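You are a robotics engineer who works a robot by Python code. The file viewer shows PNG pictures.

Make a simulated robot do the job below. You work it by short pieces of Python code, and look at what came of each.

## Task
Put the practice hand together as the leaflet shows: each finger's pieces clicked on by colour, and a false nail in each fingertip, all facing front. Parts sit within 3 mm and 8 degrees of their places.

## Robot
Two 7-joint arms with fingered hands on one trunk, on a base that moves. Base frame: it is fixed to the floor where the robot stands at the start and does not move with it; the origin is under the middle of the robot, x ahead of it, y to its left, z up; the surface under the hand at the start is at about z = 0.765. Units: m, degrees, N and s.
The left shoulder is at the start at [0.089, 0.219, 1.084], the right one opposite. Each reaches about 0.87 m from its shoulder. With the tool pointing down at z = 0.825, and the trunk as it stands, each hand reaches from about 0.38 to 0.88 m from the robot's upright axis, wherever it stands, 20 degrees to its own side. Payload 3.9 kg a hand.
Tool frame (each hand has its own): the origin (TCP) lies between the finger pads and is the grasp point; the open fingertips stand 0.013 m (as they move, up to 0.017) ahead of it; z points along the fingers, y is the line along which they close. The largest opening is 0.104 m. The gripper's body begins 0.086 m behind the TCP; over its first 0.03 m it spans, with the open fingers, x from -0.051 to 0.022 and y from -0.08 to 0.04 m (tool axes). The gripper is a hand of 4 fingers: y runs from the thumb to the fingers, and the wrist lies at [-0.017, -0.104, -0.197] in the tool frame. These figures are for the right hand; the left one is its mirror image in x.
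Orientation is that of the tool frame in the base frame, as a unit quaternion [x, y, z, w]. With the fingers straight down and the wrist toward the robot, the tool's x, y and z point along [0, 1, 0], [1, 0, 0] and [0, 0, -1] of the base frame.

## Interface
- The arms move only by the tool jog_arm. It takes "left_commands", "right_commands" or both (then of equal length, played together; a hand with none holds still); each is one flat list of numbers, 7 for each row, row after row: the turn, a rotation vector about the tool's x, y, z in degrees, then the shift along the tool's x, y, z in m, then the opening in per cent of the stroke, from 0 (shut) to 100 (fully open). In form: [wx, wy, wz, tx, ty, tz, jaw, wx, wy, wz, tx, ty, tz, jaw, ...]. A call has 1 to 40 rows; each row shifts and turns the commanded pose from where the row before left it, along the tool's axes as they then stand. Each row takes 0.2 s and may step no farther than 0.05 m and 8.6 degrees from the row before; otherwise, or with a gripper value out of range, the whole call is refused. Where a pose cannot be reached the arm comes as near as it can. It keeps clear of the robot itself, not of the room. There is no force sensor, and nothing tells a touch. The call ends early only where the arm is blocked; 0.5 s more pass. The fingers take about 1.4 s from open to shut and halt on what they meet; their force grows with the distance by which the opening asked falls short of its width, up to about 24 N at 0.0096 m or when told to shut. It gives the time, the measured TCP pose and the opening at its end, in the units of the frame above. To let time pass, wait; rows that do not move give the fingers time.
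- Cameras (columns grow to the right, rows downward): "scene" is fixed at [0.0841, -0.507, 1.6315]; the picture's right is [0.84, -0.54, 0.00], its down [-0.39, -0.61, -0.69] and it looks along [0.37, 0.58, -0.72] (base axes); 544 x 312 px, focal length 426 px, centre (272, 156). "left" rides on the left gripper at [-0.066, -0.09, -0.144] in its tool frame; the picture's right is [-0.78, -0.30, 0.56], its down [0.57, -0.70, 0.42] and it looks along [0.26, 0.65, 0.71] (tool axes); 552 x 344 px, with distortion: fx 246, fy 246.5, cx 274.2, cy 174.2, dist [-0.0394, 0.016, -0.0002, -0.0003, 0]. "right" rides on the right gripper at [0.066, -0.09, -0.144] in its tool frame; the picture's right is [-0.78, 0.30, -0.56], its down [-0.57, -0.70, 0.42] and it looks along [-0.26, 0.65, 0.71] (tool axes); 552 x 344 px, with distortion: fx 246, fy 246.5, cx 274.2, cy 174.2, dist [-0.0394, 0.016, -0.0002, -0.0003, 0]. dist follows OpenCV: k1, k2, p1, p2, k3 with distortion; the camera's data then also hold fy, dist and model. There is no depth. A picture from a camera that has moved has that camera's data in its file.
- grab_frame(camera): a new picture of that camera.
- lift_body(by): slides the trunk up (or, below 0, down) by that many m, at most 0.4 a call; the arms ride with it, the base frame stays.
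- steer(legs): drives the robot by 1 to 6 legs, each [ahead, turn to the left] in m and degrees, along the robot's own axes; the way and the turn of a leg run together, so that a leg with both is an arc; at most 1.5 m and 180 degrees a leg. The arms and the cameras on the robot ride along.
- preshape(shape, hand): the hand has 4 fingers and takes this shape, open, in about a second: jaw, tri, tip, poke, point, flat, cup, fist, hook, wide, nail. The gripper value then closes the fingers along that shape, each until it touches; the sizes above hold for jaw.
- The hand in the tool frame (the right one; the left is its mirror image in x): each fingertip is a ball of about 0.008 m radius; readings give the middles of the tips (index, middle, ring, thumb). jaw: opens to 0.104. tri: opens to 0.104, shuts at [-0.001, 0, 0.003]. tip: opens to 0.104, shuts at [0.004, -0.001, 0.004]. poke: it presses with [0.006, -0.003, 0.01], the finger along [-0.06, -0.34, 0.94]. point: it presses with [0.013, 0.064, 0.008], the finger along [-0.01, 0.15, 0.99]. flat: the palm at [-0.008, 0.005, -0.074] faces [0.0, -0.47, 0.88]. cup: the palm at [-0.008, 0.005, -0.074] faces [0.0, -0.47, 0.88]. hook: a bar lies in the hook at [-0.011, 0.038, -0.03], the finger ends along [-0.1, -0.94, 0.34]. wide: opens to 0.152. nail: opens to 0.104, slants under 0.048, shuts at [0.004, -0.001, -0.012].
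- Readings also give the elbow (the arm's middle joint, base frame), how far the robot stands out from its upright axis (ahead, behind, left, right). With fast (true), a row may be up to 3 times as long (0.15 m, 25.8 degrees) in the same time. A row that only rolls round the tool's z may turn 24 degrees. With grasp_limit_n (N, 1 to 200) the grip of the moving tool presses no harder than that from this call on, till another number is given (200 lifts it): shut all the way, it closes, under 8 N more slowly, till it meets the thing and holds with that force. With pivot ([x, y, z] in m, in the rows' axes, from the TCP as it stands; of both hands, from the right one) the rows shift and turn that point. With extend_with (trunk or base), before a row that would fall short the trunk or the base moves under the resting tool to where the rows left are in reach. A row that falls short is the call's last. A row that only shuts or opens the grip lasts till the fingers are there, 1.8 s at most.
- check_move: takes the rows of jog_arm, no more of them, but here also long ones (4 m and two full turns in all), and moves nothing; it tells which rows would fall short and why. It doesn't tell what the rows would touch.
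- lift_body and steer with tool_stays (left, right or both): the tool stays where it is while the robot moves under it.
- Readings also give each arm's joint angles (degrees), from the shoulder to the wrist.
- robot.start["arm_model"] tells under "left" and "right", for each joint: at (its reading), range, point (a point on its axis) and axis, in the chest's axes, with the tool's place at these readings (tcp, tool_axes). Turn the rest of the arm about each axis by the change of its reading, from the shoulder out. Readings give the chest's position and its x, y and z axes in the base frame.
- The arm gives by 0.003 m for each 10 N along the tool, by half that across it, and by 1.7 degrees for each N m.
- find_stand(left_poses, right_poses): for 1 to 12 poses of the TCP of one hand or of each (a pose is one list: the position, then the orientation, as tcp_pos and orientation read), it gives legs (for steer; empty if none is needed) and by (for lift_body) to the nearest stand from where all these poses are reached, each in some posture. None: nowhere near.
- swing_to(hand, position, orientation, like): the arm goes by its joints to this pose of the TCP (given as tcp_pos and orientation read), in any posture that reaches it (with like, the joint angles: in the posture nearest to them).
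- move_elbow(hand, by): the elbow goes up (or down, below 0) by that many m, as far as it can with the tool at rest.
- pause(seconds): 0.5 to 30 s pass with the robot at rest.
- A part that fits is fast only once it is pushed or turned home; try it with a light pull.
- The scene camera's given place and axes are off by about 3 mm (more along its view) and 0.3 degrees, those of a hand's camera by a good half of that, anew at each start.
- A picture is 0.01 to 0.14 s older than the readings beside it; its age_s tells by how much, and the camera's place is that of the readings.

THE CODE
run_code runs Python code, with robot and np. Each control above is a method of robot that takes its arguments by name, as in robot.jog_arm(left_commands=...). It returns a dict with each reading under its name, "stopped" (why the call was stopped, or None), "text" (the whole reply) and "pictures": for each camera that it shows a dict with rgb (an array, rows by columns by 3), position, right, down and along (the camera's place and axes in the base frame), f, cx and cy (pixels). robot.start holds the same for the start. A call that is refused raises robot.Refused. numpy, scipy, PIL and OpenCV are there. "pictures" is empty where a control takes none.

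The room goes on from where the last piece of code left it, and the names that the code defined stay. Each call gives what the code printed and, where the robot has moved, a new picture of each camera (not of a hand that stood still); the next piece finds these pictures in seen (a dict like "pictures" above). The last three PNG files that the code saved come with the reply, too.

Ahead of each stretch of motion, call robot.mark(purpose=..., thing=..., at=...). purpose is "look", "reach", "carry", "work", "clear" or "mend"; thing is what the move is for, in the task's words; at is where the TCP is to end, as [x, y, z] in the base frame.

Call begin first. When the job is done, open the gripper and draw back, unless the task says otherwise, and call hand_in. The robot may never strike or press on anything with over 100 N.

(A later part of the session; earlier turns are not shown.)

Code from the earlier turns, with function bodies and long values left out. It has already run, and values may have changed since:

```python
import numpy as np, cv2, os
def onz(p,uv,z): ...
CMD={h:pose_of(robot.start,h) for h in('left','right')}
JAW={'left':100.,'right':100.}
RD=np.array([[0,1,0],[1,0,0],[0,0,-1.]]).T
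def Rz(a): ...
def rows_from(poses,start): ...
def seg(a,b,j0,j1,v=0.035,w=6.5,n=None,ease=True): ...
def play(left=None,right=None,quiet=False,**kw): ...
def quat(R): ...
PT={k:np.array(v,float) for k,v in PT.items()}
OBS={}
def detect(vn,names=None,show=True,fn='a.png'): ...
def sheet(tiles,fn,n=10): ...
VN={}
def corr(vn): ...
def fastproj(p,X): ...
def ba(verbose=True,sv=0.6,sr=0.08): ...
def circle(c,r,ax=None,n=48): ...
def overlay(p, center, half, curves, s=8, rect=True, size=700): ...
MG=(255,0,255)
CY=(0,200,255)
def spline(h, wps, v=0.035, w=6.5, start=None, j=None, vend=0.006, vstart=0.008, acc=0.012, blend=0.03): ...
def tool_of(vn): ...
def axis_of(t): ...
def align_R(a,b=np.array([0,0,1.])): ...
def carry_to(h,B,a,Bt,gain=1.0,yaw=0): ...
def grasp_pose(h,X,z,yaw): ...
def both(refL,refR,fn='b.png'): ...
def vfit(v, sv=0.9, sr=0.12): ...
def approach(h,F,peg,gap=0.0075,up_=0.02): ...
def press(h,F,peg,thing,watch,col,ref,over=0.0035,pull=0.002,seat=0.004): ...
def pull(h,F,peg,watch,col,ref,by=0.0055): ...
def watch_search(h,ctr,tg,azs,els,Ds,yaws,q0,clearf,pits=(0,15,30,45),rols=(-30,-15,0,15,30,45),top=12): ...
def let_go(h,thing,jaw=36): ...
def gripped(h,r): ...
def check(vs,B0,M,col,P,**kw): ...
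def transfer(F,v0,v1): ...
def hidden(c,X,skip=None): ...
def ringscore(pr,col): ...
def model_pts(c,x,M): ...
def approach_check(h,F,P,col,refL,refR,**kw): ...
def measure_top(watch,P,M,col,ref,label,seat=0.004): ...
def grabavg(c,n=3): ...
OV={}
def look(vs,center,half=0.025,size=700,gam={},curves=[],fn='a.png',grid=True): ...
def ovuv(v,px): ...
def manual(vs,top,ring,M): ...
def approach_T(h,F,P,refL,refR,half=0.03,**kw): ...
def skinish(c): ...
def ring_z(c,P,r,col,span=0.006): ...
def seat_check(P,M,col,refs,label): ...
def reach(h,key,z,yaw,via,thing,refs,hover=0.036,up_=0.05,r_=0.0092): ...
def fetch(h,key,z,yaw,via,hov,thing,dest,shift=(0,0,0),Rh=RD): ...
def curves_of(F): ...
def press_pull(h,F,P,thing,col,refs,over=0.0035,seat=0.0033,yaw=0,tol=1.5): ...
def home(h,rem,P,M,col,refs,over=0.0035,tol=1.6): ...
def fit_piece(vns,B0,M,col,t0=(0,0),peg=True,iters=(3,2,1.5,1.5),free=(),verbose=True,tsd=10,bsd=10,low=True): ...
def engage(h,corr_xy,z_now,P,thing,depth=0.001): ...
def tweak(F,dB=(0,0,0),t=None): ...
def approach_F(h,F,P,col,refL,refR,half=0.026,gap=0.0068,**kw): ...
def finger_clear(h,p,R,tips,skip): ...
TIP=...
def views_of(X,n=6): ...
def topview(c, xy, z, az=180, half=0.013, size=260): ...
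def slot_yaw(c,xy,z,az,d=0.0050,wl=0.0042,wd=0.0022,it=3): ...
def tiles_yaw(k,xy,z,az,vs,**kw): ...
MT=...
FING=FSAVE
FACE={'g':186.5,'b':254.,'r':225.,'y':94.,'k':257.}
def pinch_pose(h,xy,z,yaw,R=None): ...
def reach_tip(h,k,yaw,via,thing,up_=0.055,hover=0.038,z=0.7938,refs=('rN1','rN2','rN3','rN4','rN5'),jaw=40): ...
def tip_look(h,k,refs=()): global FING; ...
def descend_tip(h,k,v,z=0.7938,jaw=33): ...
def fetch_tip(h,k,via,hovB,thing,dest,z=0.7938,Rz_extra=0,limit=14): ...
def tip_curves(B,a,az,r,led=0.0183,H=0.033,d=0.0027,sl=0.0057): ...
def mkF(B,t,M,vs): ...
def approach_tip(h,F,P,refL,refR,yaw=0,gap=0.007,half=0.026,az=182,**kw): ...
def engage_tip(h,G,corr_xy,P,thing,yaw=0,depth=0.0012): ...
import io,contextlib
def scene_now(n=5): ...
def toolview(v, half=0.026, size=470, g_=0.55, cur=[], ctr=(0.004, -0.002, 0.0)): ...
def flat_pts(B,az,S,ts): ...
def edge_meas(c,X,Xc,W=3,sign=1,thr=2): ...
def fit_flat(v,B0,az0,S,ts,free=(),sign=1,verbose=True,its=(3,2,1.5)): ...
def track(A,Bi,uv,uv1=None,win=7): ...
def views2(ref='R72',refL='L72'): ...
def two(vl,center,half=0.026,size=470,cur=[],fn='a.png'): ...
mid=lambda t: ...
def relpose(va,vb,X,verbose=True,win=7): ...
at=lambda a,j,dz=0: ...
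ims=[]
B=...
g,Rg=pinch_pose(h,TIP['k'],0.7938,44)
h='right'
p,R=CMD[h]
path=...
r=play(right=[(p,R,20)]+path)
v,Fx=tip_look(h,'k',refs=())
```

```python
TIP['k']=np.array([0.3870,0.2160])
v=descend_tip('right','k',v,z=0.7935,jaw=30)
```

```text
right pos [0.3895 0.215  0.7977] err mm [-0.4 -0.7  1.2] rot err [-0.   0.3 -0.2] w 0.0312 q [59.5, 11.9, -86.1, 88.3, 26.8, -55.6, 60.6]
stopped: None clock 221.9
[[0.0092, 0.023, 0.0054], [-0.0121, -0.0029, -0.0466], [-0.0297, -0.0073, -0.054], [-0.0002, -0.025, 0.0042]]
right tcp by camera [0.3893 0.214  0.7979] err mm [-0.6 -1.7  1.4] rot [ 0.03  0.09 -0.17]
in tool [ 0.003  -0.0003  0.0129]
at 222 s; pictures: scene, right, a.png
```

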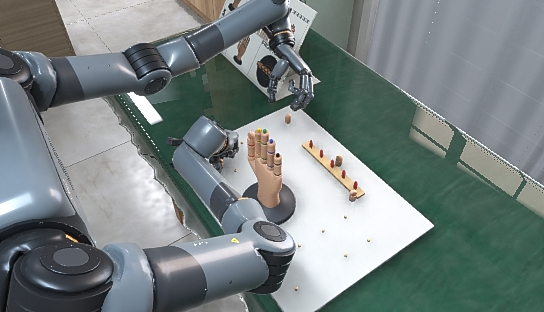

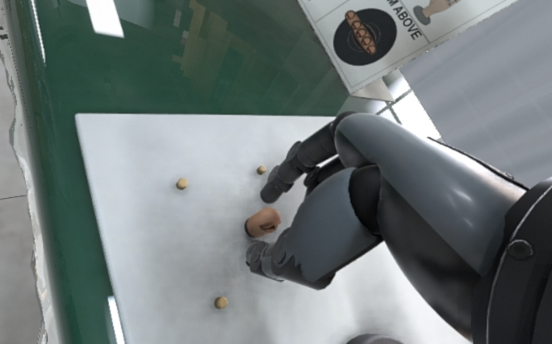

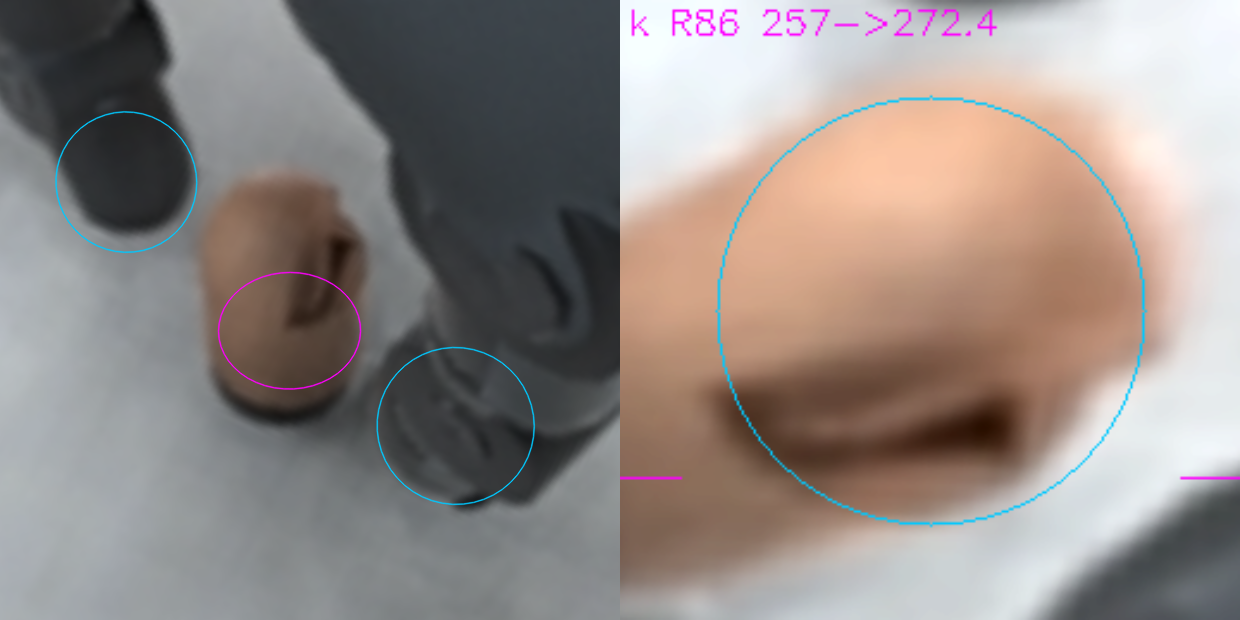

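```python
h='right'; vk=v
q,R=tool_of(vk); Bk_tool=np.array([0.0046,-0.001,0.0165]); TIP['k']=(CMD[h][0]+CMD[h][1]@np.array([0.004,-0.002,0]))[:2]
P=PT['kM2'].copy(); FACE['k']=260
r=fetch_tip(h,'k',[((0.365,0.185,0.99),0.25),((0.372,0.075,1.05),0.7),((0.41,0.012,1.045),0.95)],P+[0.0,0.001,0.021],'black fingertip',P-[0,0,0.003],limit=12)
vs=both(['rN1'],['bM2','yM2']); print(tool_of(vs[1])[0])
look(vs,P+[0,0,0.02],half=0.035,curves=[(circle(P-[0,0,0.0033],0.0086),CY),(P,CY)],gam={vs[0]:1.8,vs[1]:0.7})
```

```text
right pos [0.3898 0.215  0.7975] err mm [-0.1 -0.7  1. ] rot err [-0.   0.3 -0.2] w 0.0108 q [59.5, 11.9, -86.1, 88.2, 26.8, -55.6, 60.6]
stopped: None clock 223.4
[[0.0075, 0.0097, 0.0047], [-0.0115, -0.0029, -0.051], [-0.0297, -0.0063, -0.0586], [-0.0018, -0.0158, 0.0028]]
hand yaw -33.9 [0.4289 0.0022 1.0227]
right pos [0.4297 0.0002 1.0236] err mm [ 0.8 -2.   0.9] rot err [-0.1  0.1  0.1] w 0.012 q [88.7, 41.2, -79.7, 120.0, 63.4, -105.9, 128.0]
stopped: None clock 228.3
[[0.008, 0.0109, 0.0043], [-0.0118, -0.002, -0.0562], [-0.0294, -0.0046, -0.0628], [0.0012, -0.0173, 0.003]]
left tcp by camera [0.5411 0.1529 0.978 ] err mm [-0.9  0.9  1. ] rot [-0.34 -0.11 -0.14]
right tcp by camera [ 0.4297 -0.0011  1.0233] err mm [ 0.8 -3.3  0.6] rot [-0.22  0.01  0.08]
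L87 [ 0.01 -0.06  0.03  0.01  0.    0.  ] {'rN1': 0.1}
R87 [ 0.13 -0.91 -1.53  0.01  0.01  0.04] {'bM2': 0.5, 'yM2': 0.4}
[ 0.4299 -0.0002  1.0248]
at 228 s; pictures: scene, right, b.png, a.png
```

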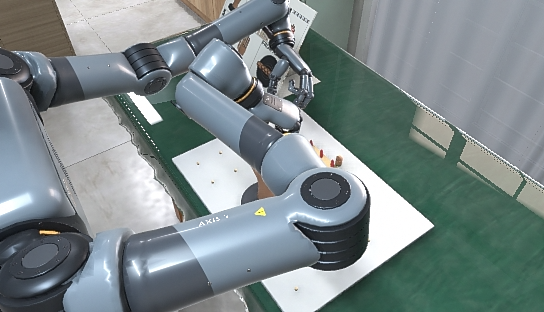

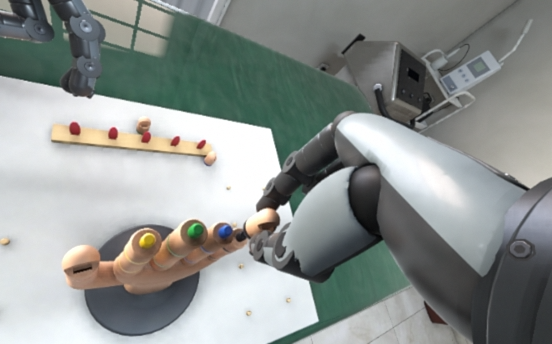

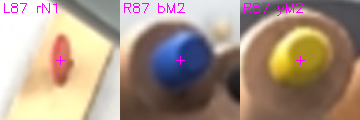

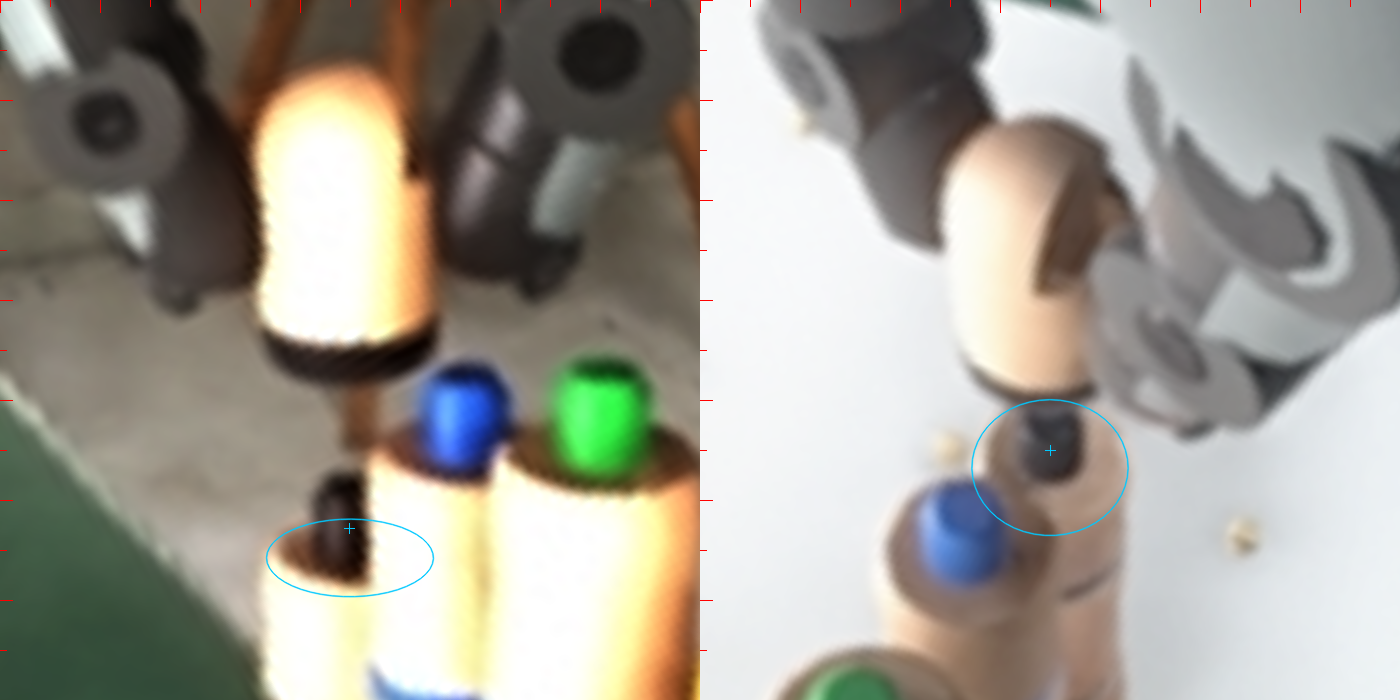

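```python
T=detect(vs[1],['rN1','rN2','rN3','rN4','rN5','gM2','yM2','bM2']); vfit(vs[1]); print(tool_of(vs[1])[0])
def tipc(B,a,az,r,H=0.031,led=0.0183,hr=0.0013):
    Fr=align_R(np.array([0,0,1.]),a)@Rz(az); return tip_curves(B,a,az,r,led=led,H=H)[:3]+[(circle(np.array(B)+a*hr,r-0.0002,Fr),MG)]
def silh(c,B,a,r,z0=0.002,z1=0.022):
    d=np.array(B)+a*0.01-c['position']; s=np.cross(d,a); s/=np.linalg.norm(s)
    return [(np.array([B+a*z0+k*r*s,B+a*z1+k*r*s]),(0,255,0)) for k in (-1,1)]
def show_tip(vl,B,t,az,r,P=None,half=0.026,size=700,ctr=None,H=0.031,fn='a.png',extra=[]):
    a=axis_of(np.array(t,float)); ims=[]; B=np.array(B)
    for v in vl:
        c=dict(corr(v)); c['rgb']=(255*(c['rgb']/255.)**(0.75 if v[0]=='R' else 1.5)).astype(np.uint8)
        cur=tipc(B,a,az,r,H)+silh(c,B,a,r)+extra
        if P is not None: cur+=[(P,CY),(circle(P-[0,0,0.0033],r-0.0008),CY)]
        cc=B+[0,0,0.008] if ctr is None else ctr
        im=overlay(c,cc,half,cur,size=size); OV[v]=(np.array(cc),half,size)
        for t_ in range(0,size,50):
            cv2.line(im,(t_,0),(t_,6 if t_%100 else 12),(255,0,0),1); cv2.line(im,(0,t_),(6 if t_%100 else 12,t_),(255,0,0),1)
        ims.append(im)
    sheet(ims,fn,len(ims))
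q,R=tool_of(vs[1]); B=q+R@np.array([0.0046,-0.003,0.0165]); print(B-P)
show_tip(vs,B,(0,0),182,0.0087,P)
t=tiles_yaw('r',PT['rL2'],PT['rL2'][2]-0.0025+0.0183,182,[vs[1]])
sheet([cv2.resize(x,(470,470)) for x in t],'b.png',2)
```

```text
R87 [ 0.37 -0.94 -1.53 -0.   -0.05  0.01] {'bM2': 0.4, 'yM2': 0.5, 'rN1': 0.3, 'rN2': 0.3, 'rN3': 0.4, 'rN4': 0.3, 'rN5': 0.3, 'gM2': 0.1}
[ 0.4299 -0.0003  1.0249]
[ 0.0005 -0.0005  0.022 ]
at 228 s; pictures: a.png, b.png
```

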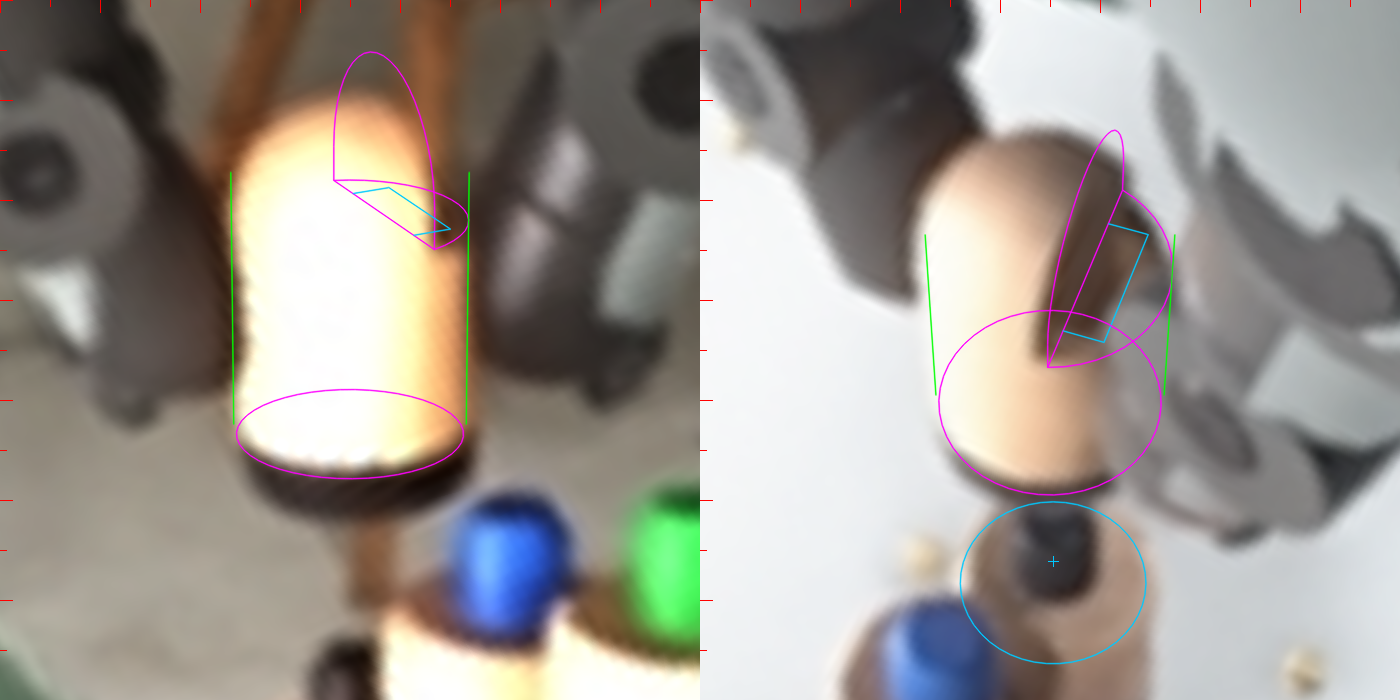

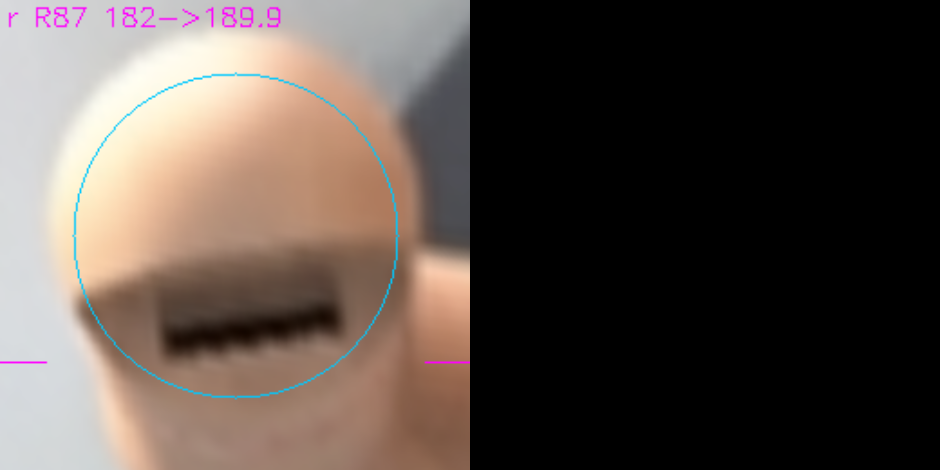

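```python
T=detect(vs[0],['gM2','bM2','yM2']); sheet(T,'b.png',max(1,len(T))); print([k for k in OBS if k[1] in('gM2','bM2','yM2','kM2')])
ba(False,sv=0.9,sr=0.12); print({k:PT[k].round(4) for k in ('gM2','bM2','yM2','kM2','rL2')}, VN[vs[0]].round(2),VN[vs[1]].round(2))
q,R=tool_of(vs[1]); B=q+R@np.array([0.0046,-0.003,0.0165]); print(q,B-P)
show_tip(vs,B,(0,0),182,0.0087,P,H=0.029,ctr=B+[0,0,0.002],half=0.03,extra=[(PT[k],CY) for k in ('gM2','bM2')])
```

```text
[('R71', 'bM2'), ('R72', 'bM2'), ('R74', 'bM2'), ('R87', 'bM2'), ('R87', 'yM2'), ('R87', 'gM2'), ('L87', 'gM2'), ('L87', 'bM2'), ('L87', 'yM2')]
{'gM2': array([0.4279, 0.0536, 1.019 ]), 'bM2': array([0.4289, 0.0294, 1.0091]), 'yM2': array([0.4262, 0.0776, 1.0029]), 'kM2': array([0.4295, 0.0057, 0.9864]), 'rL2': array([0.4258, 0.1098, 0.9391])} [-0.09 -0.67  0.57  0.02 -0.02 -0.01] [ 0.15 -0.46 -1.18  0.04 -0.06 -0.04]
[ 0.4298 -0.0003  1.0244] [ 0.0003 -0.0006  0.0215]
at 228 s; pictures: b.png, a.png
```

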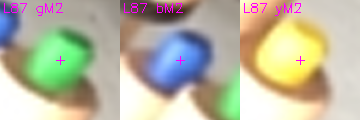

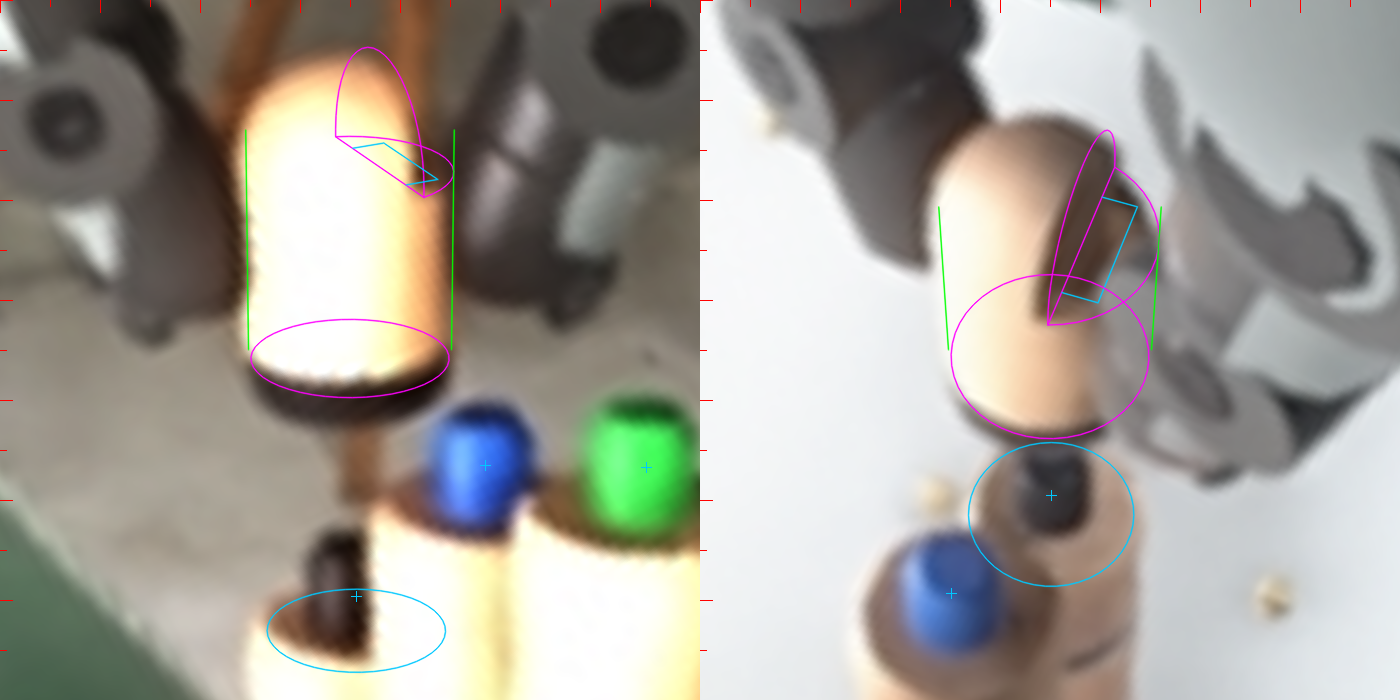

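```python
del OBS[('L87','yM2')]; ba(False,sv=0.9,sr=0.12); PT['yM2'][:2]=PT['yL2'][:2]
def yawtile(v,xy,z,az,g_=0.6,size=600,half=0.013,lines=(-8,0,8),y0=0.0057):
    c=corr(v); im=topview(c,xy,z,az,half=half,size=size).astype(float); lo,hi=np.percentile(im,0.5),np.percentile(im,80)
    im=(255*np.clip((im-lo)/(hi-lo),0,1)**g_).astype(np.uint8).copy()
    for t_ in range(0,size,50):
        cv2.line(im,(t_,0),(t_,6 if t_%100 else 12),(255,0,0),1); cv2.line(im,(0,t_),(6 if t_%100 else 12,t_),(255,0,0),1)
    cv2.putText(im,f'{v} {az:.0f}',(20,30),0,0.6,MG,1); return im
q,R=tool_of(vs[1]); B=q+R@np.array([0.0046,-0.003,0.0175]); Bl=B+[0.0008,0,0.0195]
ims=[yawtile('R86',(tool_of('R86')[0]+tool_of('R86')[1]@np.array([0.0046,-0.001,0]))[:2],0.8005,260),yawtile(vs[1],Bl,Bl[2],182),yawtile(vs[1],PT['rL2'],PT['rL2'][2]-0.0025+0.0195,182)]
sheet(ims,'a.png',3)
```

```text
at 228 s; pictures: a.png
```

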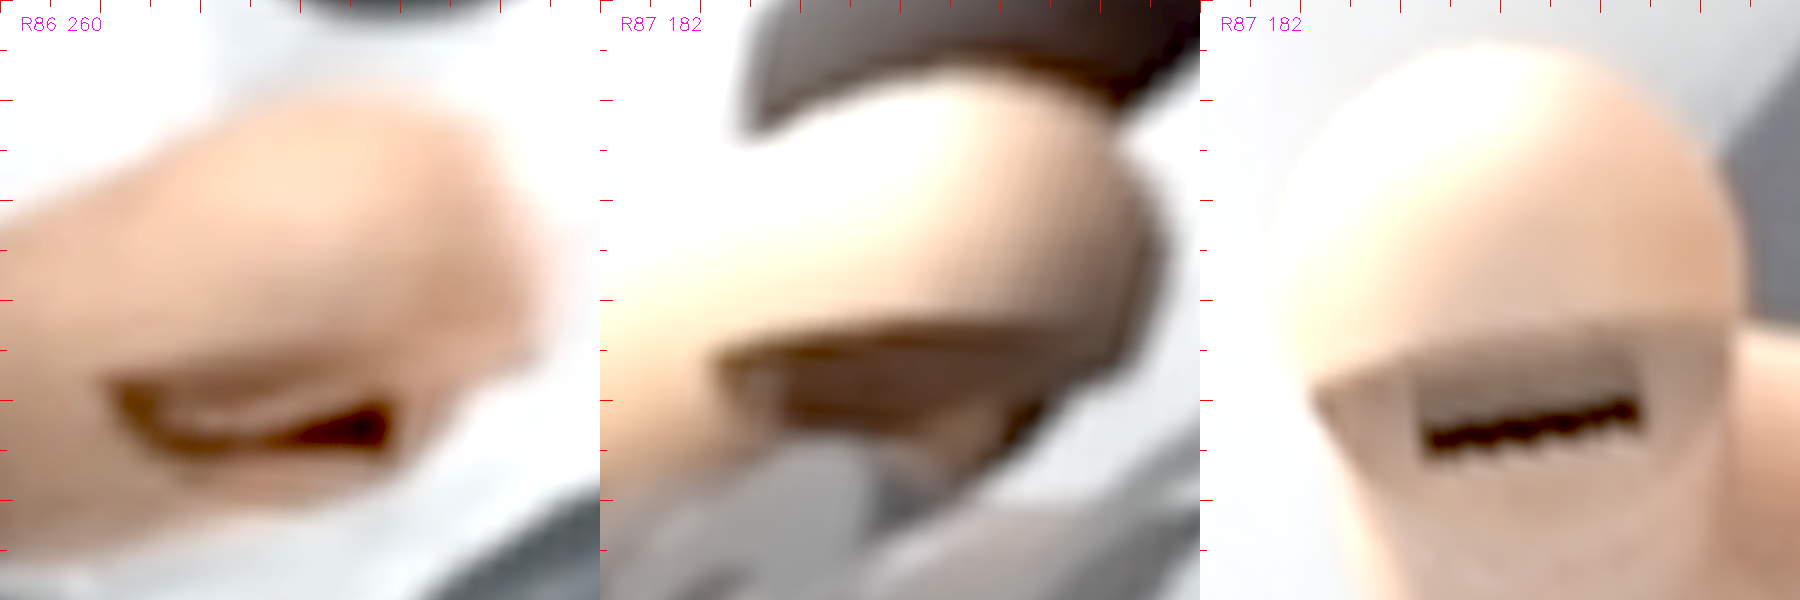

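```python
h='right'; M=dict(MT['k']); M['r']=0.0086; M['hr']=0.0013
Bk=P+np.array([0.0003,-0.0002,0.0203]); a=axis_of(np.array([2.0,0.]))
p,R=carry_to(h,Bk,a,P+[0,0,0.0068],yaw=1.5); mid=p.copy(); mid[2]=CMD[h][0][2]-0.006
robot.mark(purpose='carry',thing='black fingertip',at=(p-[0,0,0.009]).tolist())
r=play(right=spline(h,[(mid,R,0),(p,R,0)],v=0.02,vend=0.004,acc=0.006,blend=0.006)); print(r['right_fingertips'])
v0=vs; vs=both(['gM2','bM2'],['rN1','rN2','rN3','rN4','rN5','gM2','bM2'])
q,R=tool_of(vs[1]); q0,R0=tool_of(v0[1]); B=q+R@(R0.T@(Bk-q0)); print(q,B-P)
print(finger_clear(h,q-[0,0,0.009],R,r['right_fingertips'],'k'))
show_tip(vs,B,(0,0),182,0.0087,P,H=0.029,ctr=P+[0,0,0.012],half=0.024)
```

```text
right pos [ 0.4293 -0.0009  1.0108] err mm [ 1.1 -3.3  1.7] rot err [ 0.1 -0.1 -0.1] w 0.012 q [91.2, 42.3, -84.8, 122.2, 61.6, -101.8, 130.5]
stopped: None clock 229.6
[[0.008, 0.0109, 0.0043], [-0.0118, -0.002, -0.0562], [-0.0294, -0.0046, -0.0628], [0.0012, -0.0173, 0.003]]
left tcp by camera [0.5411 0.1528 0.9779] err mm [-0.9  0.8  0.9] rot [-0.34 -0.11 -0.16]
right tcp by camera [0.4283 0.0006 1.0092] err mm [ 0.2 -1.8  0. ] rot [ 0.1  -0.15  0.01]
L88 [-0.   -0.34 -0.19  0.03 -0.01 -0.02] {'gM2': 0.3, 'bM2': 0.4}
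R88 [ 1.4  -0.48  0.12  0.03  0.02 -0.  ] {'rN1': 0.2, 'rN2': 0.2, 'rN3': 0.3, 'rN4': 0.2, 'rN5': 0.1, 'gM2': 0.1, 'bM2': 0.1}
[ 0.4286 -0.0006  1.0101] [-0.0005 -0.0001  0.0068]
{}
at 230 s; pictures: scene, right, b.png, a.png
```

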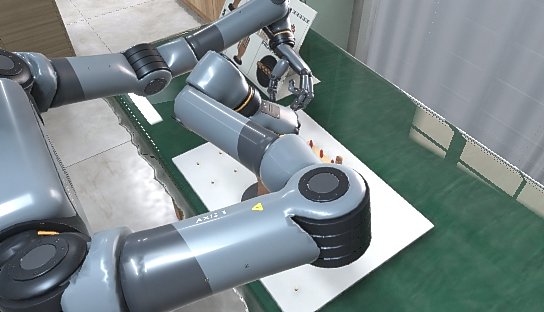

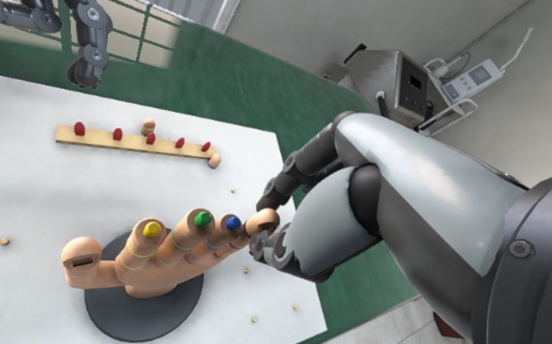

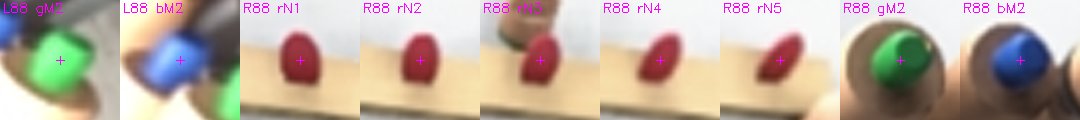

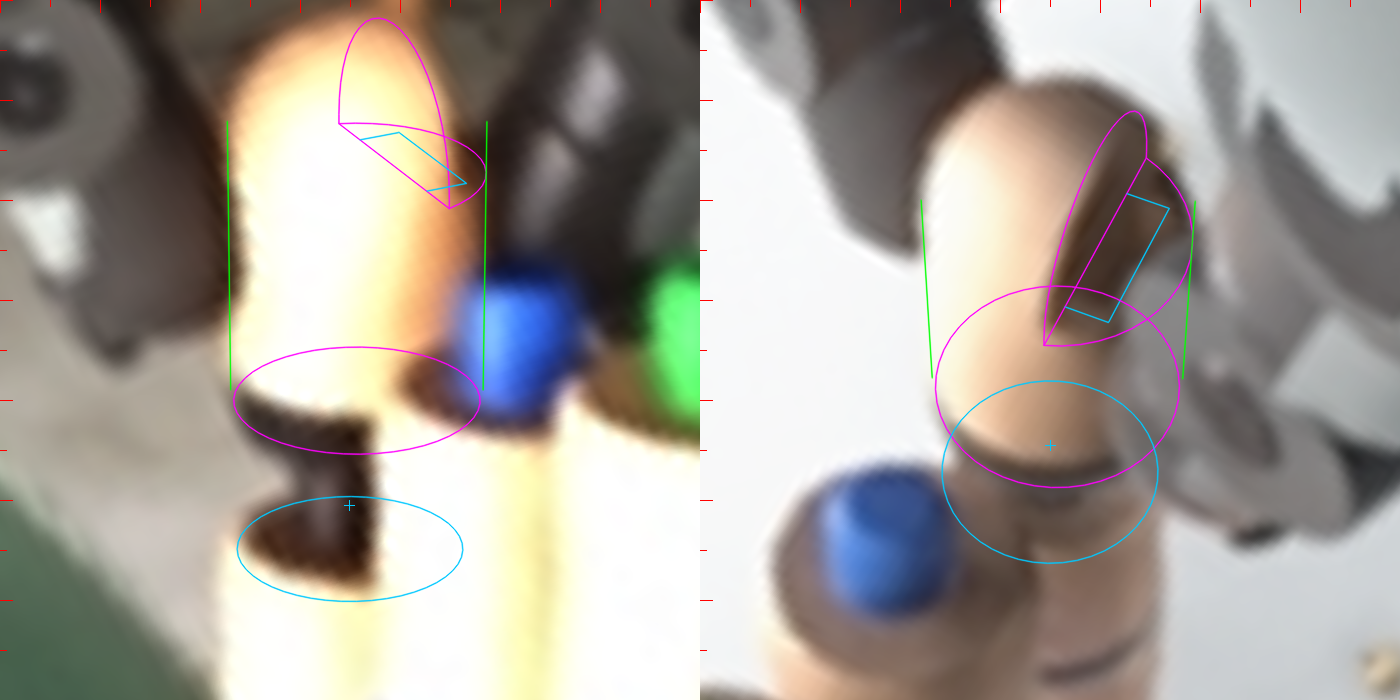

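```python
G=mkF(P+np.array([-0.0003,0.0004,0.0078]),(0,0),M,vs)
ok=engage_tip(h,G,(0.0003,-0.0003),P,'black fingertip',depth=0.0010)
def tip_state(label,refsL,refsR,P,half=0.024):
    with contextlib.redirect_stdout(io.StringIO()): w=both(refsL,refsR)
    print(label,w,[tool_of(x)[0].round(4) for x in w]); return w
REFS=(['gM2','bM2'],['rN1','rN2','rN3','rN4','rN5','gM2','bM2'])
w1=tip_state('engaged',*REFS,P)
two([vs[0],w1[0],vs[1],w1[1]],P+[0,0,0.008],half=0.022)
```

```text
right pos [ 0.4296 -0.0003  1.0029] err mm [ 1.1 -2.4  0.6] rot err [ 0.1 -0.2 -0.1] w 0.0119 q [90.6, 41.9, -85.5, 121.8, 60.7, -101.4, 130.8]
stopped: None clock 230.9
give mm 0.0 before 0.8
engaged ('L89', 'R89') [array([0.5413, 0.1527, 0.9783]), array([ 0.4295, -0.0007,  1.0023])]
at 231 s; pictures: scene, right, b.png, a.png
```

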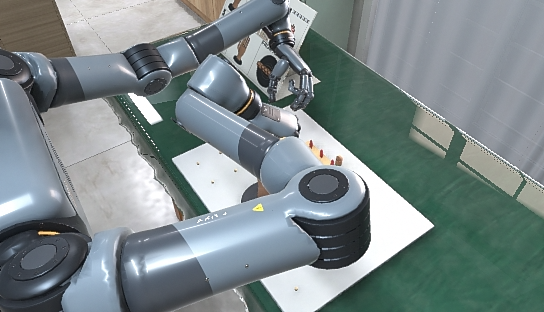

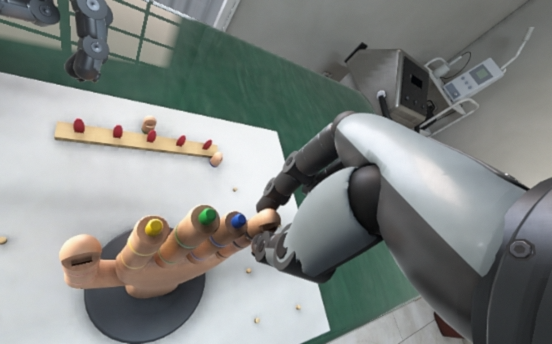

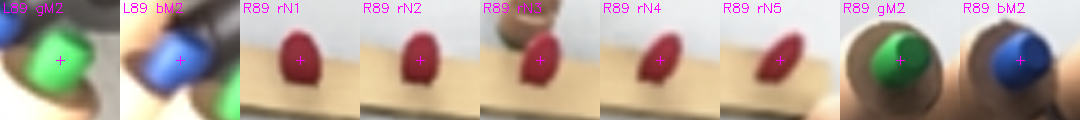

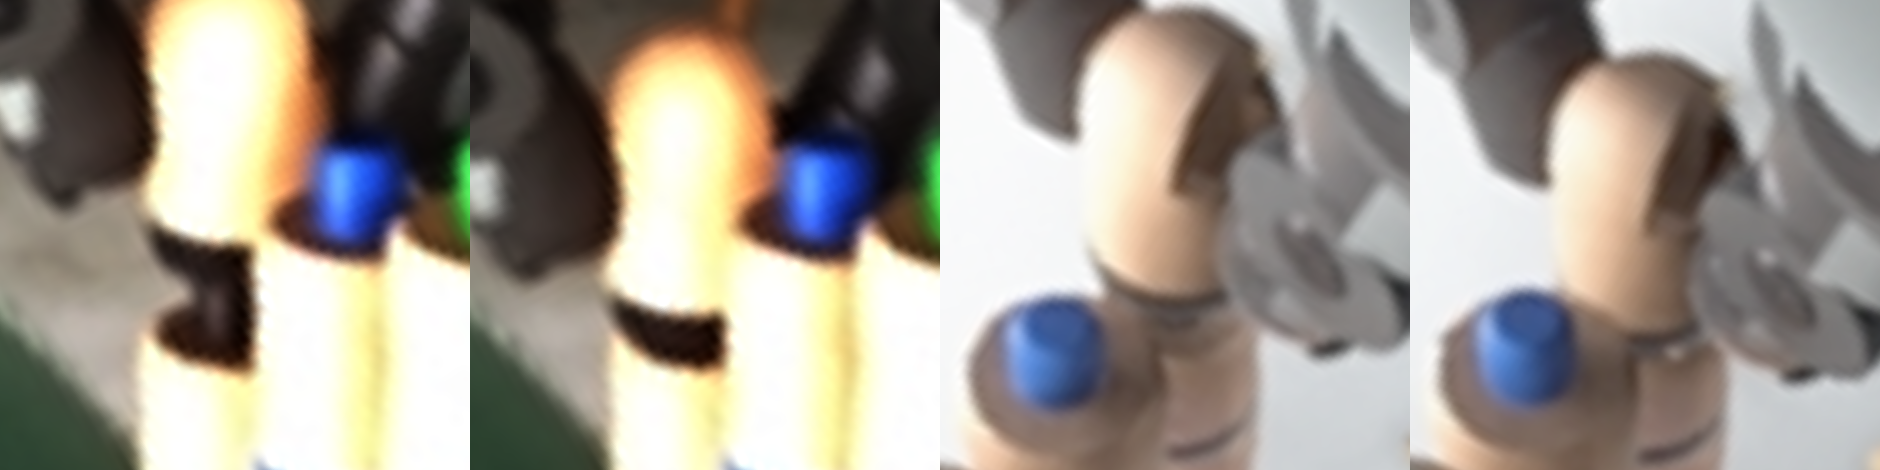

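```python
q,R=tool_of(w1[1]); Bl=np.r_[P[:2],P[2]+0.0205]
def yt(v,xy,z,az,lo=0.5,hi=97,g_=0.8,size=600,half=0.013):
    c=corr(v); im=topview(c,xy,z,az,half=half,size=size).astype(float); a,b=np.percentile(im[size//2:size*5//6,size//5:size*4//5],[lo,hi])
    im=(255*np.clip((im-a)/(b-a),0,1)**g_).astype(np.uint8).copy()
    for t_ in range(0,size,50):
        cv2.line(im,(t_,0),(t_,6 if t_%100 else 12),(255,0,0),1); cv2.line(im,(0,t_),(6 if t_%100 else 12,t_),(255,0,0),1)
    cv2.putText(im,f'{v} {az:.0f}',(20,30),0,0.6,MG,1); return im
q6,R6=tool_of('R86')
ims=[yt('R85',TIP['k']*0+[0.3872,0.2160],0.8005,260),yt('R86',(q6+R6@np.array([0.0046,-0.001,0]))[:2],0.8005,260),yt(w1[1],Bl,Bl[2],182)]
ims+=[yt(x,[0.3858,0.2146],0.8005,260) for x in ('R77','R80')]+[yt(w1[1],PT['rL2'],PT['rL2'][2]+0.017,182)]
sheet(ims,'a.png',3)
```

```text
at 231 s; pictures: a.png
```

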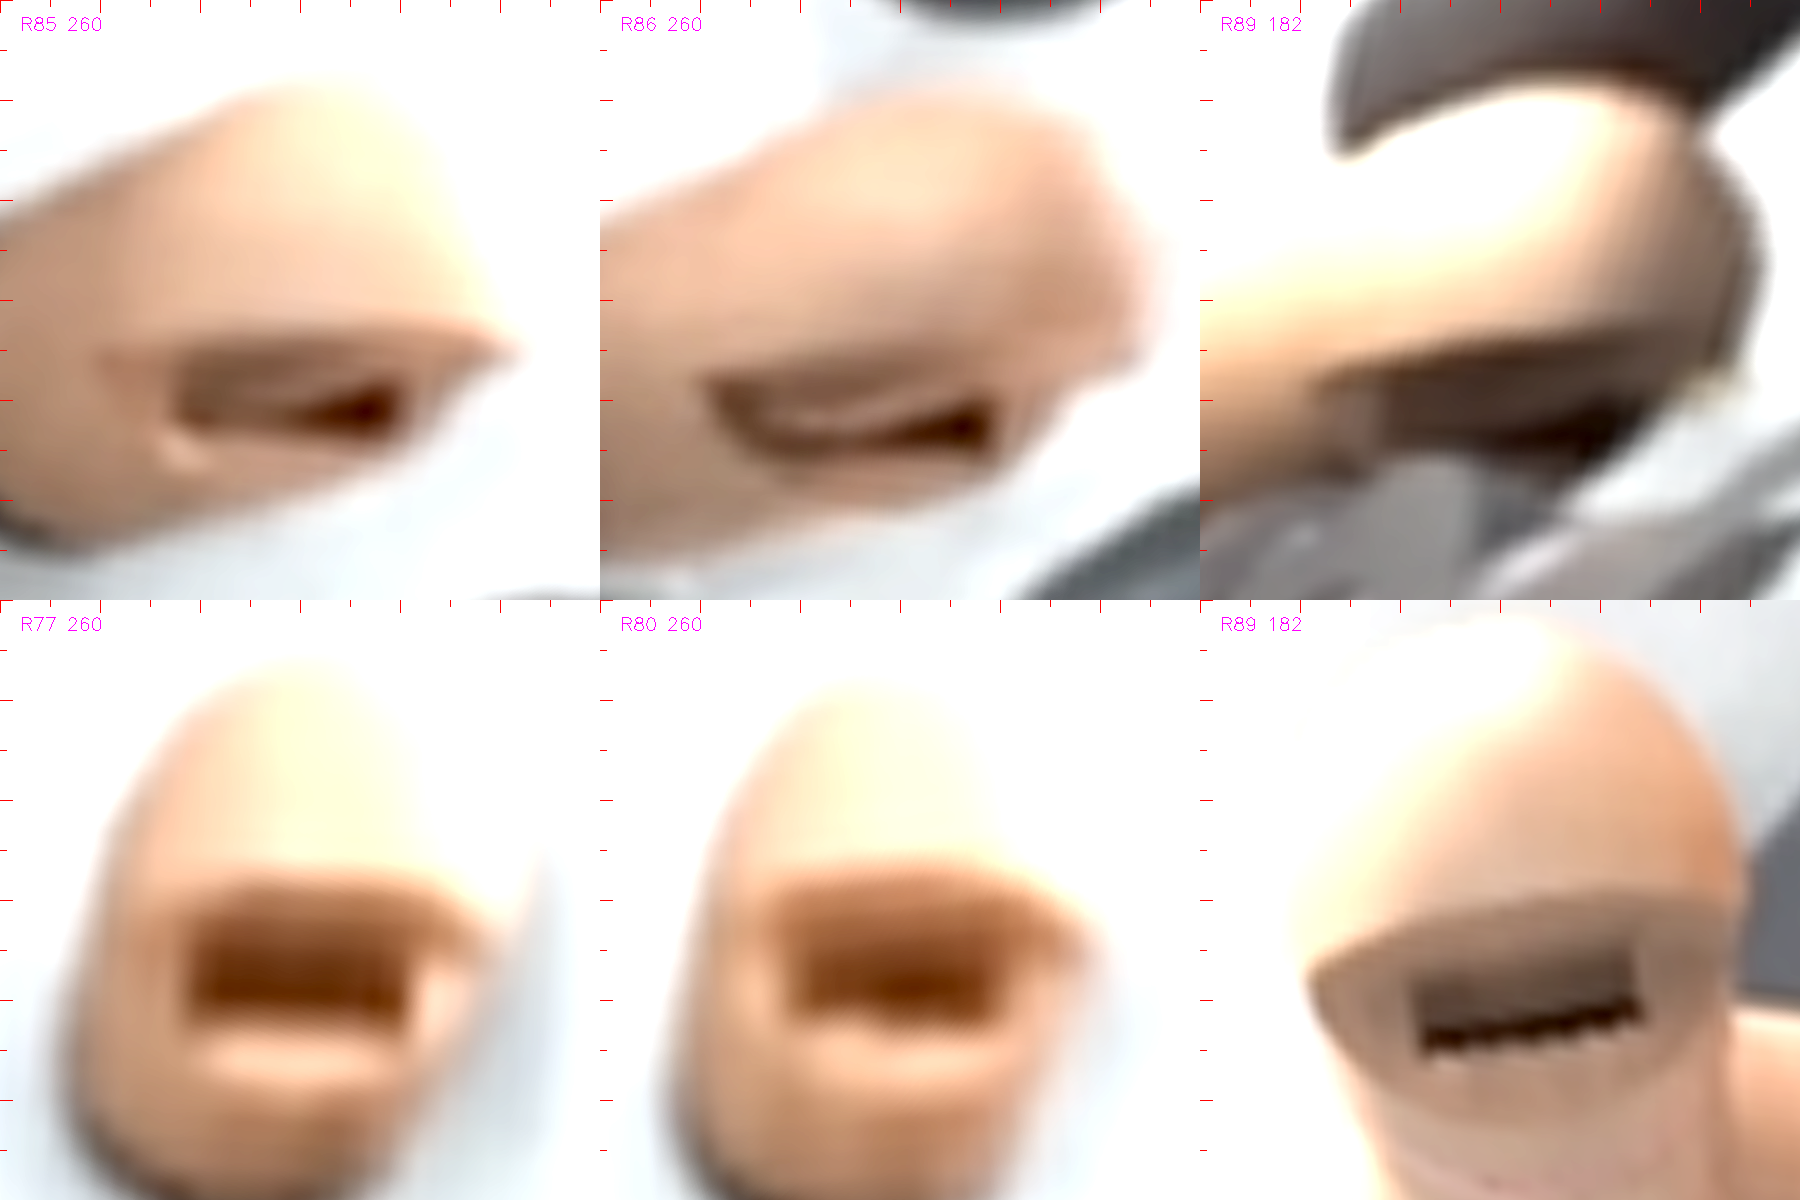

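```python
def press_pull(h,rem,P,refs,over=0.0036,pull=0.0022,half=0.022,thing=None,ctr=0.008):
    j=JAW[h]; p1,R=CMD[h]; p2=p1-[0,0,rem+over]; n=max(2,int(np.ceil((rem+over)/0.0026)))
    r=play(**{h:seg((p1,R),(p2,R),j,j,n=n,ease=False)+[(p2,R,j)]}); print(r[h+'_fingertips'])
    wa=tip_state('pressed',*refs,P); i=0 if h=='left' else 1
    return wa,p2
def pull(h,d,P,refs):
    j=JAW[h]; p2,R=CMD[h]; p3=p2+[0,0,d]
    r=play(**{h:seg((p2,R),(p3,R),j,j,n=2,ease=False)+[(p3,R,j)]})
    return tip_state('pulled',*refs,P)
wa,p2=press_pull(h,0.003,P,REFS)
give=tool_of(wa[1])[0][2]-p2[2]; print('give',give)
if 0.002<give<0.0052:
    wb=pull(h,give+0.0024,P,REFS); two([wa[0],wb[0],wa[1],wb[1]],P+[0,0,0.008],half=0.022)
else: two([w1[0],wa[0],w1[1],wa[1]],P+[0,0,0.008],half=0.022)
```

```text
right pos [ 0.4291 -0.0002  1.0003] err mm [ 0.6 -2.3  4.6] rot err [ 0.  -0.3 -0.1] w 0.0101 q [90.3, 41.7, -85.8, 121.7, 60.1, -101.2, 131.0]
stopped: None clock 232.2
[[0.0078, 0.0103, 0.0038], [-0.0113, -0.002, -0.0567], [-0.0301, -0.0045, -0.0633], [-0.0019, -0.0176, 0.003]]
pressed ('L90', 'R90') [array([0.5406, 0.1526, 0.9789]), array([ 0.4298, -0.    ,  1.0006])]
give 0.004838037586529009
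right pos [0.4299 0.0004 1.002 ] err mm [ 1.4 -1.7 -1. ] rot err [ 0.  -0.1 -0.1] w 0.0095 q [90.4, 41.8, -85.4, 121.7, 60.6, -101.5, 130.6]
stopped: None clock 233.3
pulled ('L91', 'R91') [array([0.5415, 0.1518, 0.978 ]), array([ 0.4297, -0.0001,  1.0025])]
at 233 s; pictures: scene, b.png, a.png
```

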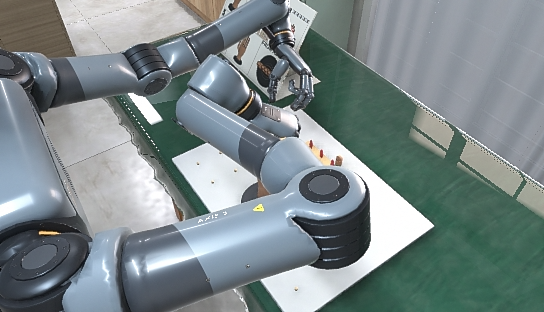

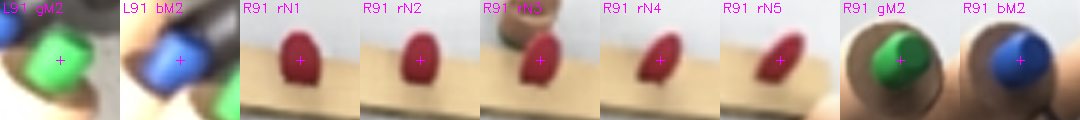

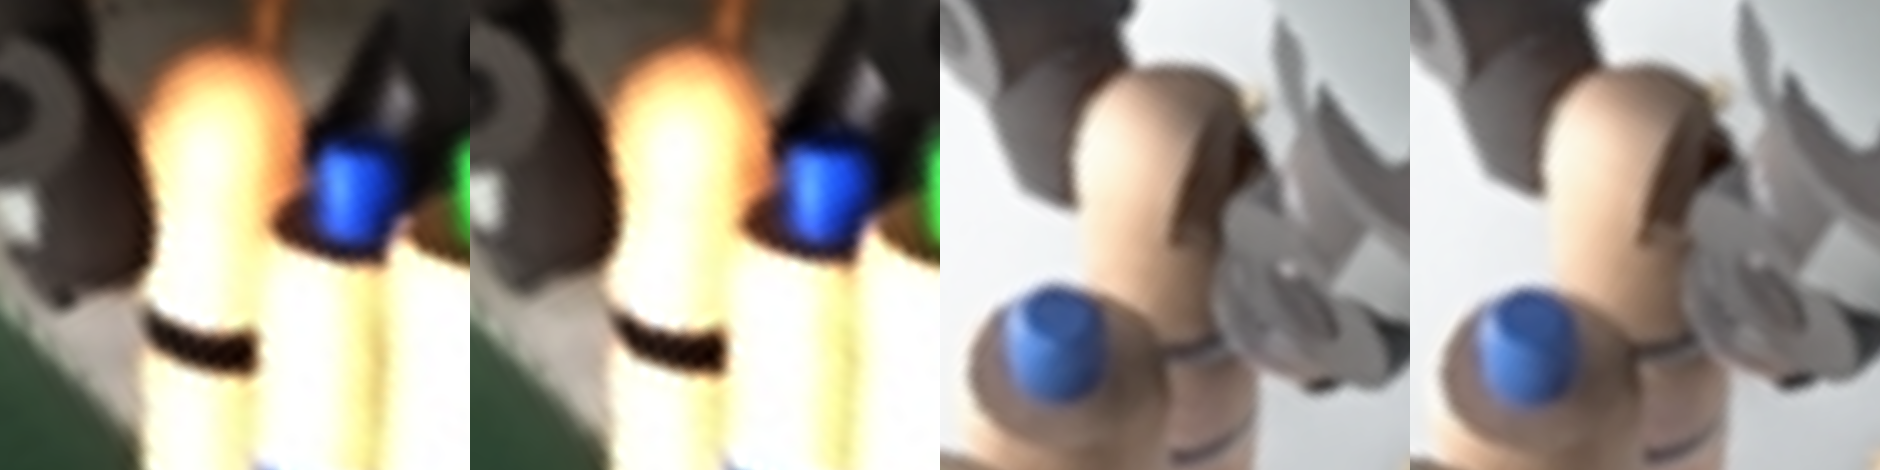

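```python
FING['k']=(np.array([0.4295,0.0057]),0.0088,1.014)
def planeview(c,q,R,x0,yr=(-0.08,0.08),zr=(-0.10,0.02),res=0.0002,g_=0.6):
    ys=np.arange(yr[0],yr[1],res); zs=np.arange(zr[0],zr[1],res)
    X=q+x0*R[:,0]+ys[None,:,None]*R[:,1]+zs[:,None,None]*R[:,2]
    uv=fastproj(c,X.reshape(-1,3)).reshape(len(zs),len(ys),2).astype(np.float32)
    im=(255*(cv2.remap(c['rgb'],uv[...,0],uv[...,1],cv2.INTER_CUBIC)/255.)**g_).astype(np.uint8)
    for t in np.arange(-0.1,0.1,0.01):
        i=int(round((t-yr[0])/res)); j=int(round((t-zr[0])/res))
        if 0<=i<len(ys): cv2.line(im,(i,0),(i,len(zs)),(0,200,255) if abs(t)<1e-6 else (255,255,0),1) if round(t*100)%2==0 else None; cv2.putText(im,str(round(t*1000)),(i+2,12),0,0.35,(255,0,0),1)
        if 0<=j<len(zs): cv2.line(im,(0,j),(len(ys),j),(0,200,255) if abs(t)<1e-6 else (255,255,0),1) if round(t*100)%2==0 else None; cv2.putText(im,str(round(t*1000)),(2,j-2),0,0.35,(255,0,0),1)
    return im
q,R=tool_of('R87'); q2,R2=tool_of('R87')
ims=[planeview(corr('L87'),q,R,-0.011),planeview(corr('L87'),q,R,0.008)]
sheet(ims,'a.png',2)
c=scene_now(); print([onz(c,np.array(u),0.772).round(3) for u in [(108,104),(160,177),(280,305)]])
print(robot.start['text'][:1500])
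```

```text
[array([0.218, 0.648, 0.772]), array([0.238, 0.276, 0.772]), array([ 0.311, -0.189,  0.772])]
clock: 0.0
left_tcp_pos: [0.5434, 0.171, 1.1079]
left_orientation: [0.707, 0.707, 0.0, 0.0]
left_width: 0.1038
left_shape: jaw
left_fingertips: [[-0.0115, 0.0593, 0.0037], [0.0112, 0.0599, 0.0043], [0.0352, 0.0601, 0.0001], [0.0002, -0.0603, 0.0008]]
left_joint angles: [65.7, 60.4, -24.3, 120.5, 68.0, -108.5, 58.2]
left_elbow: [0.2998, 0.4176, 1.0777]
right_tcp_pos: [0.5606, -0.2289, 1.1244]
right_orientation: [0.707, 0.708, 0.001, 0.0]
right_width: 0.1037
right_shape: jaw
right_fingertips: [[0.0114, 0.0585, 0.0028], [-0.0106, 0.0594, 0.0037], [-0.035, 0.0591, -0.0002], [0.0006, -0.0595, 0.0005]]
right_joint angles: [77.2, 78.0, -36.1, 94.1, -99.2, 92.8, -147.7]
right_elbow: [0.2476, -0.4571, 1.1499]
trunk travel left (down, up): [-0.525, 0.415]
robot x, y, heading: [0.0014, 0.0011, 0.1]
stands out: [0.639, 0.235, 0.496, 0.527]
chest position: [-0.0006, -0.0012, 1.0717]
chest axes: [[1.0, 0.0, -0.0002], [0.0, 1.0, 0.0], [0.0002, 0.0, 1.0]]
at 233 s; pictures: a.png
```

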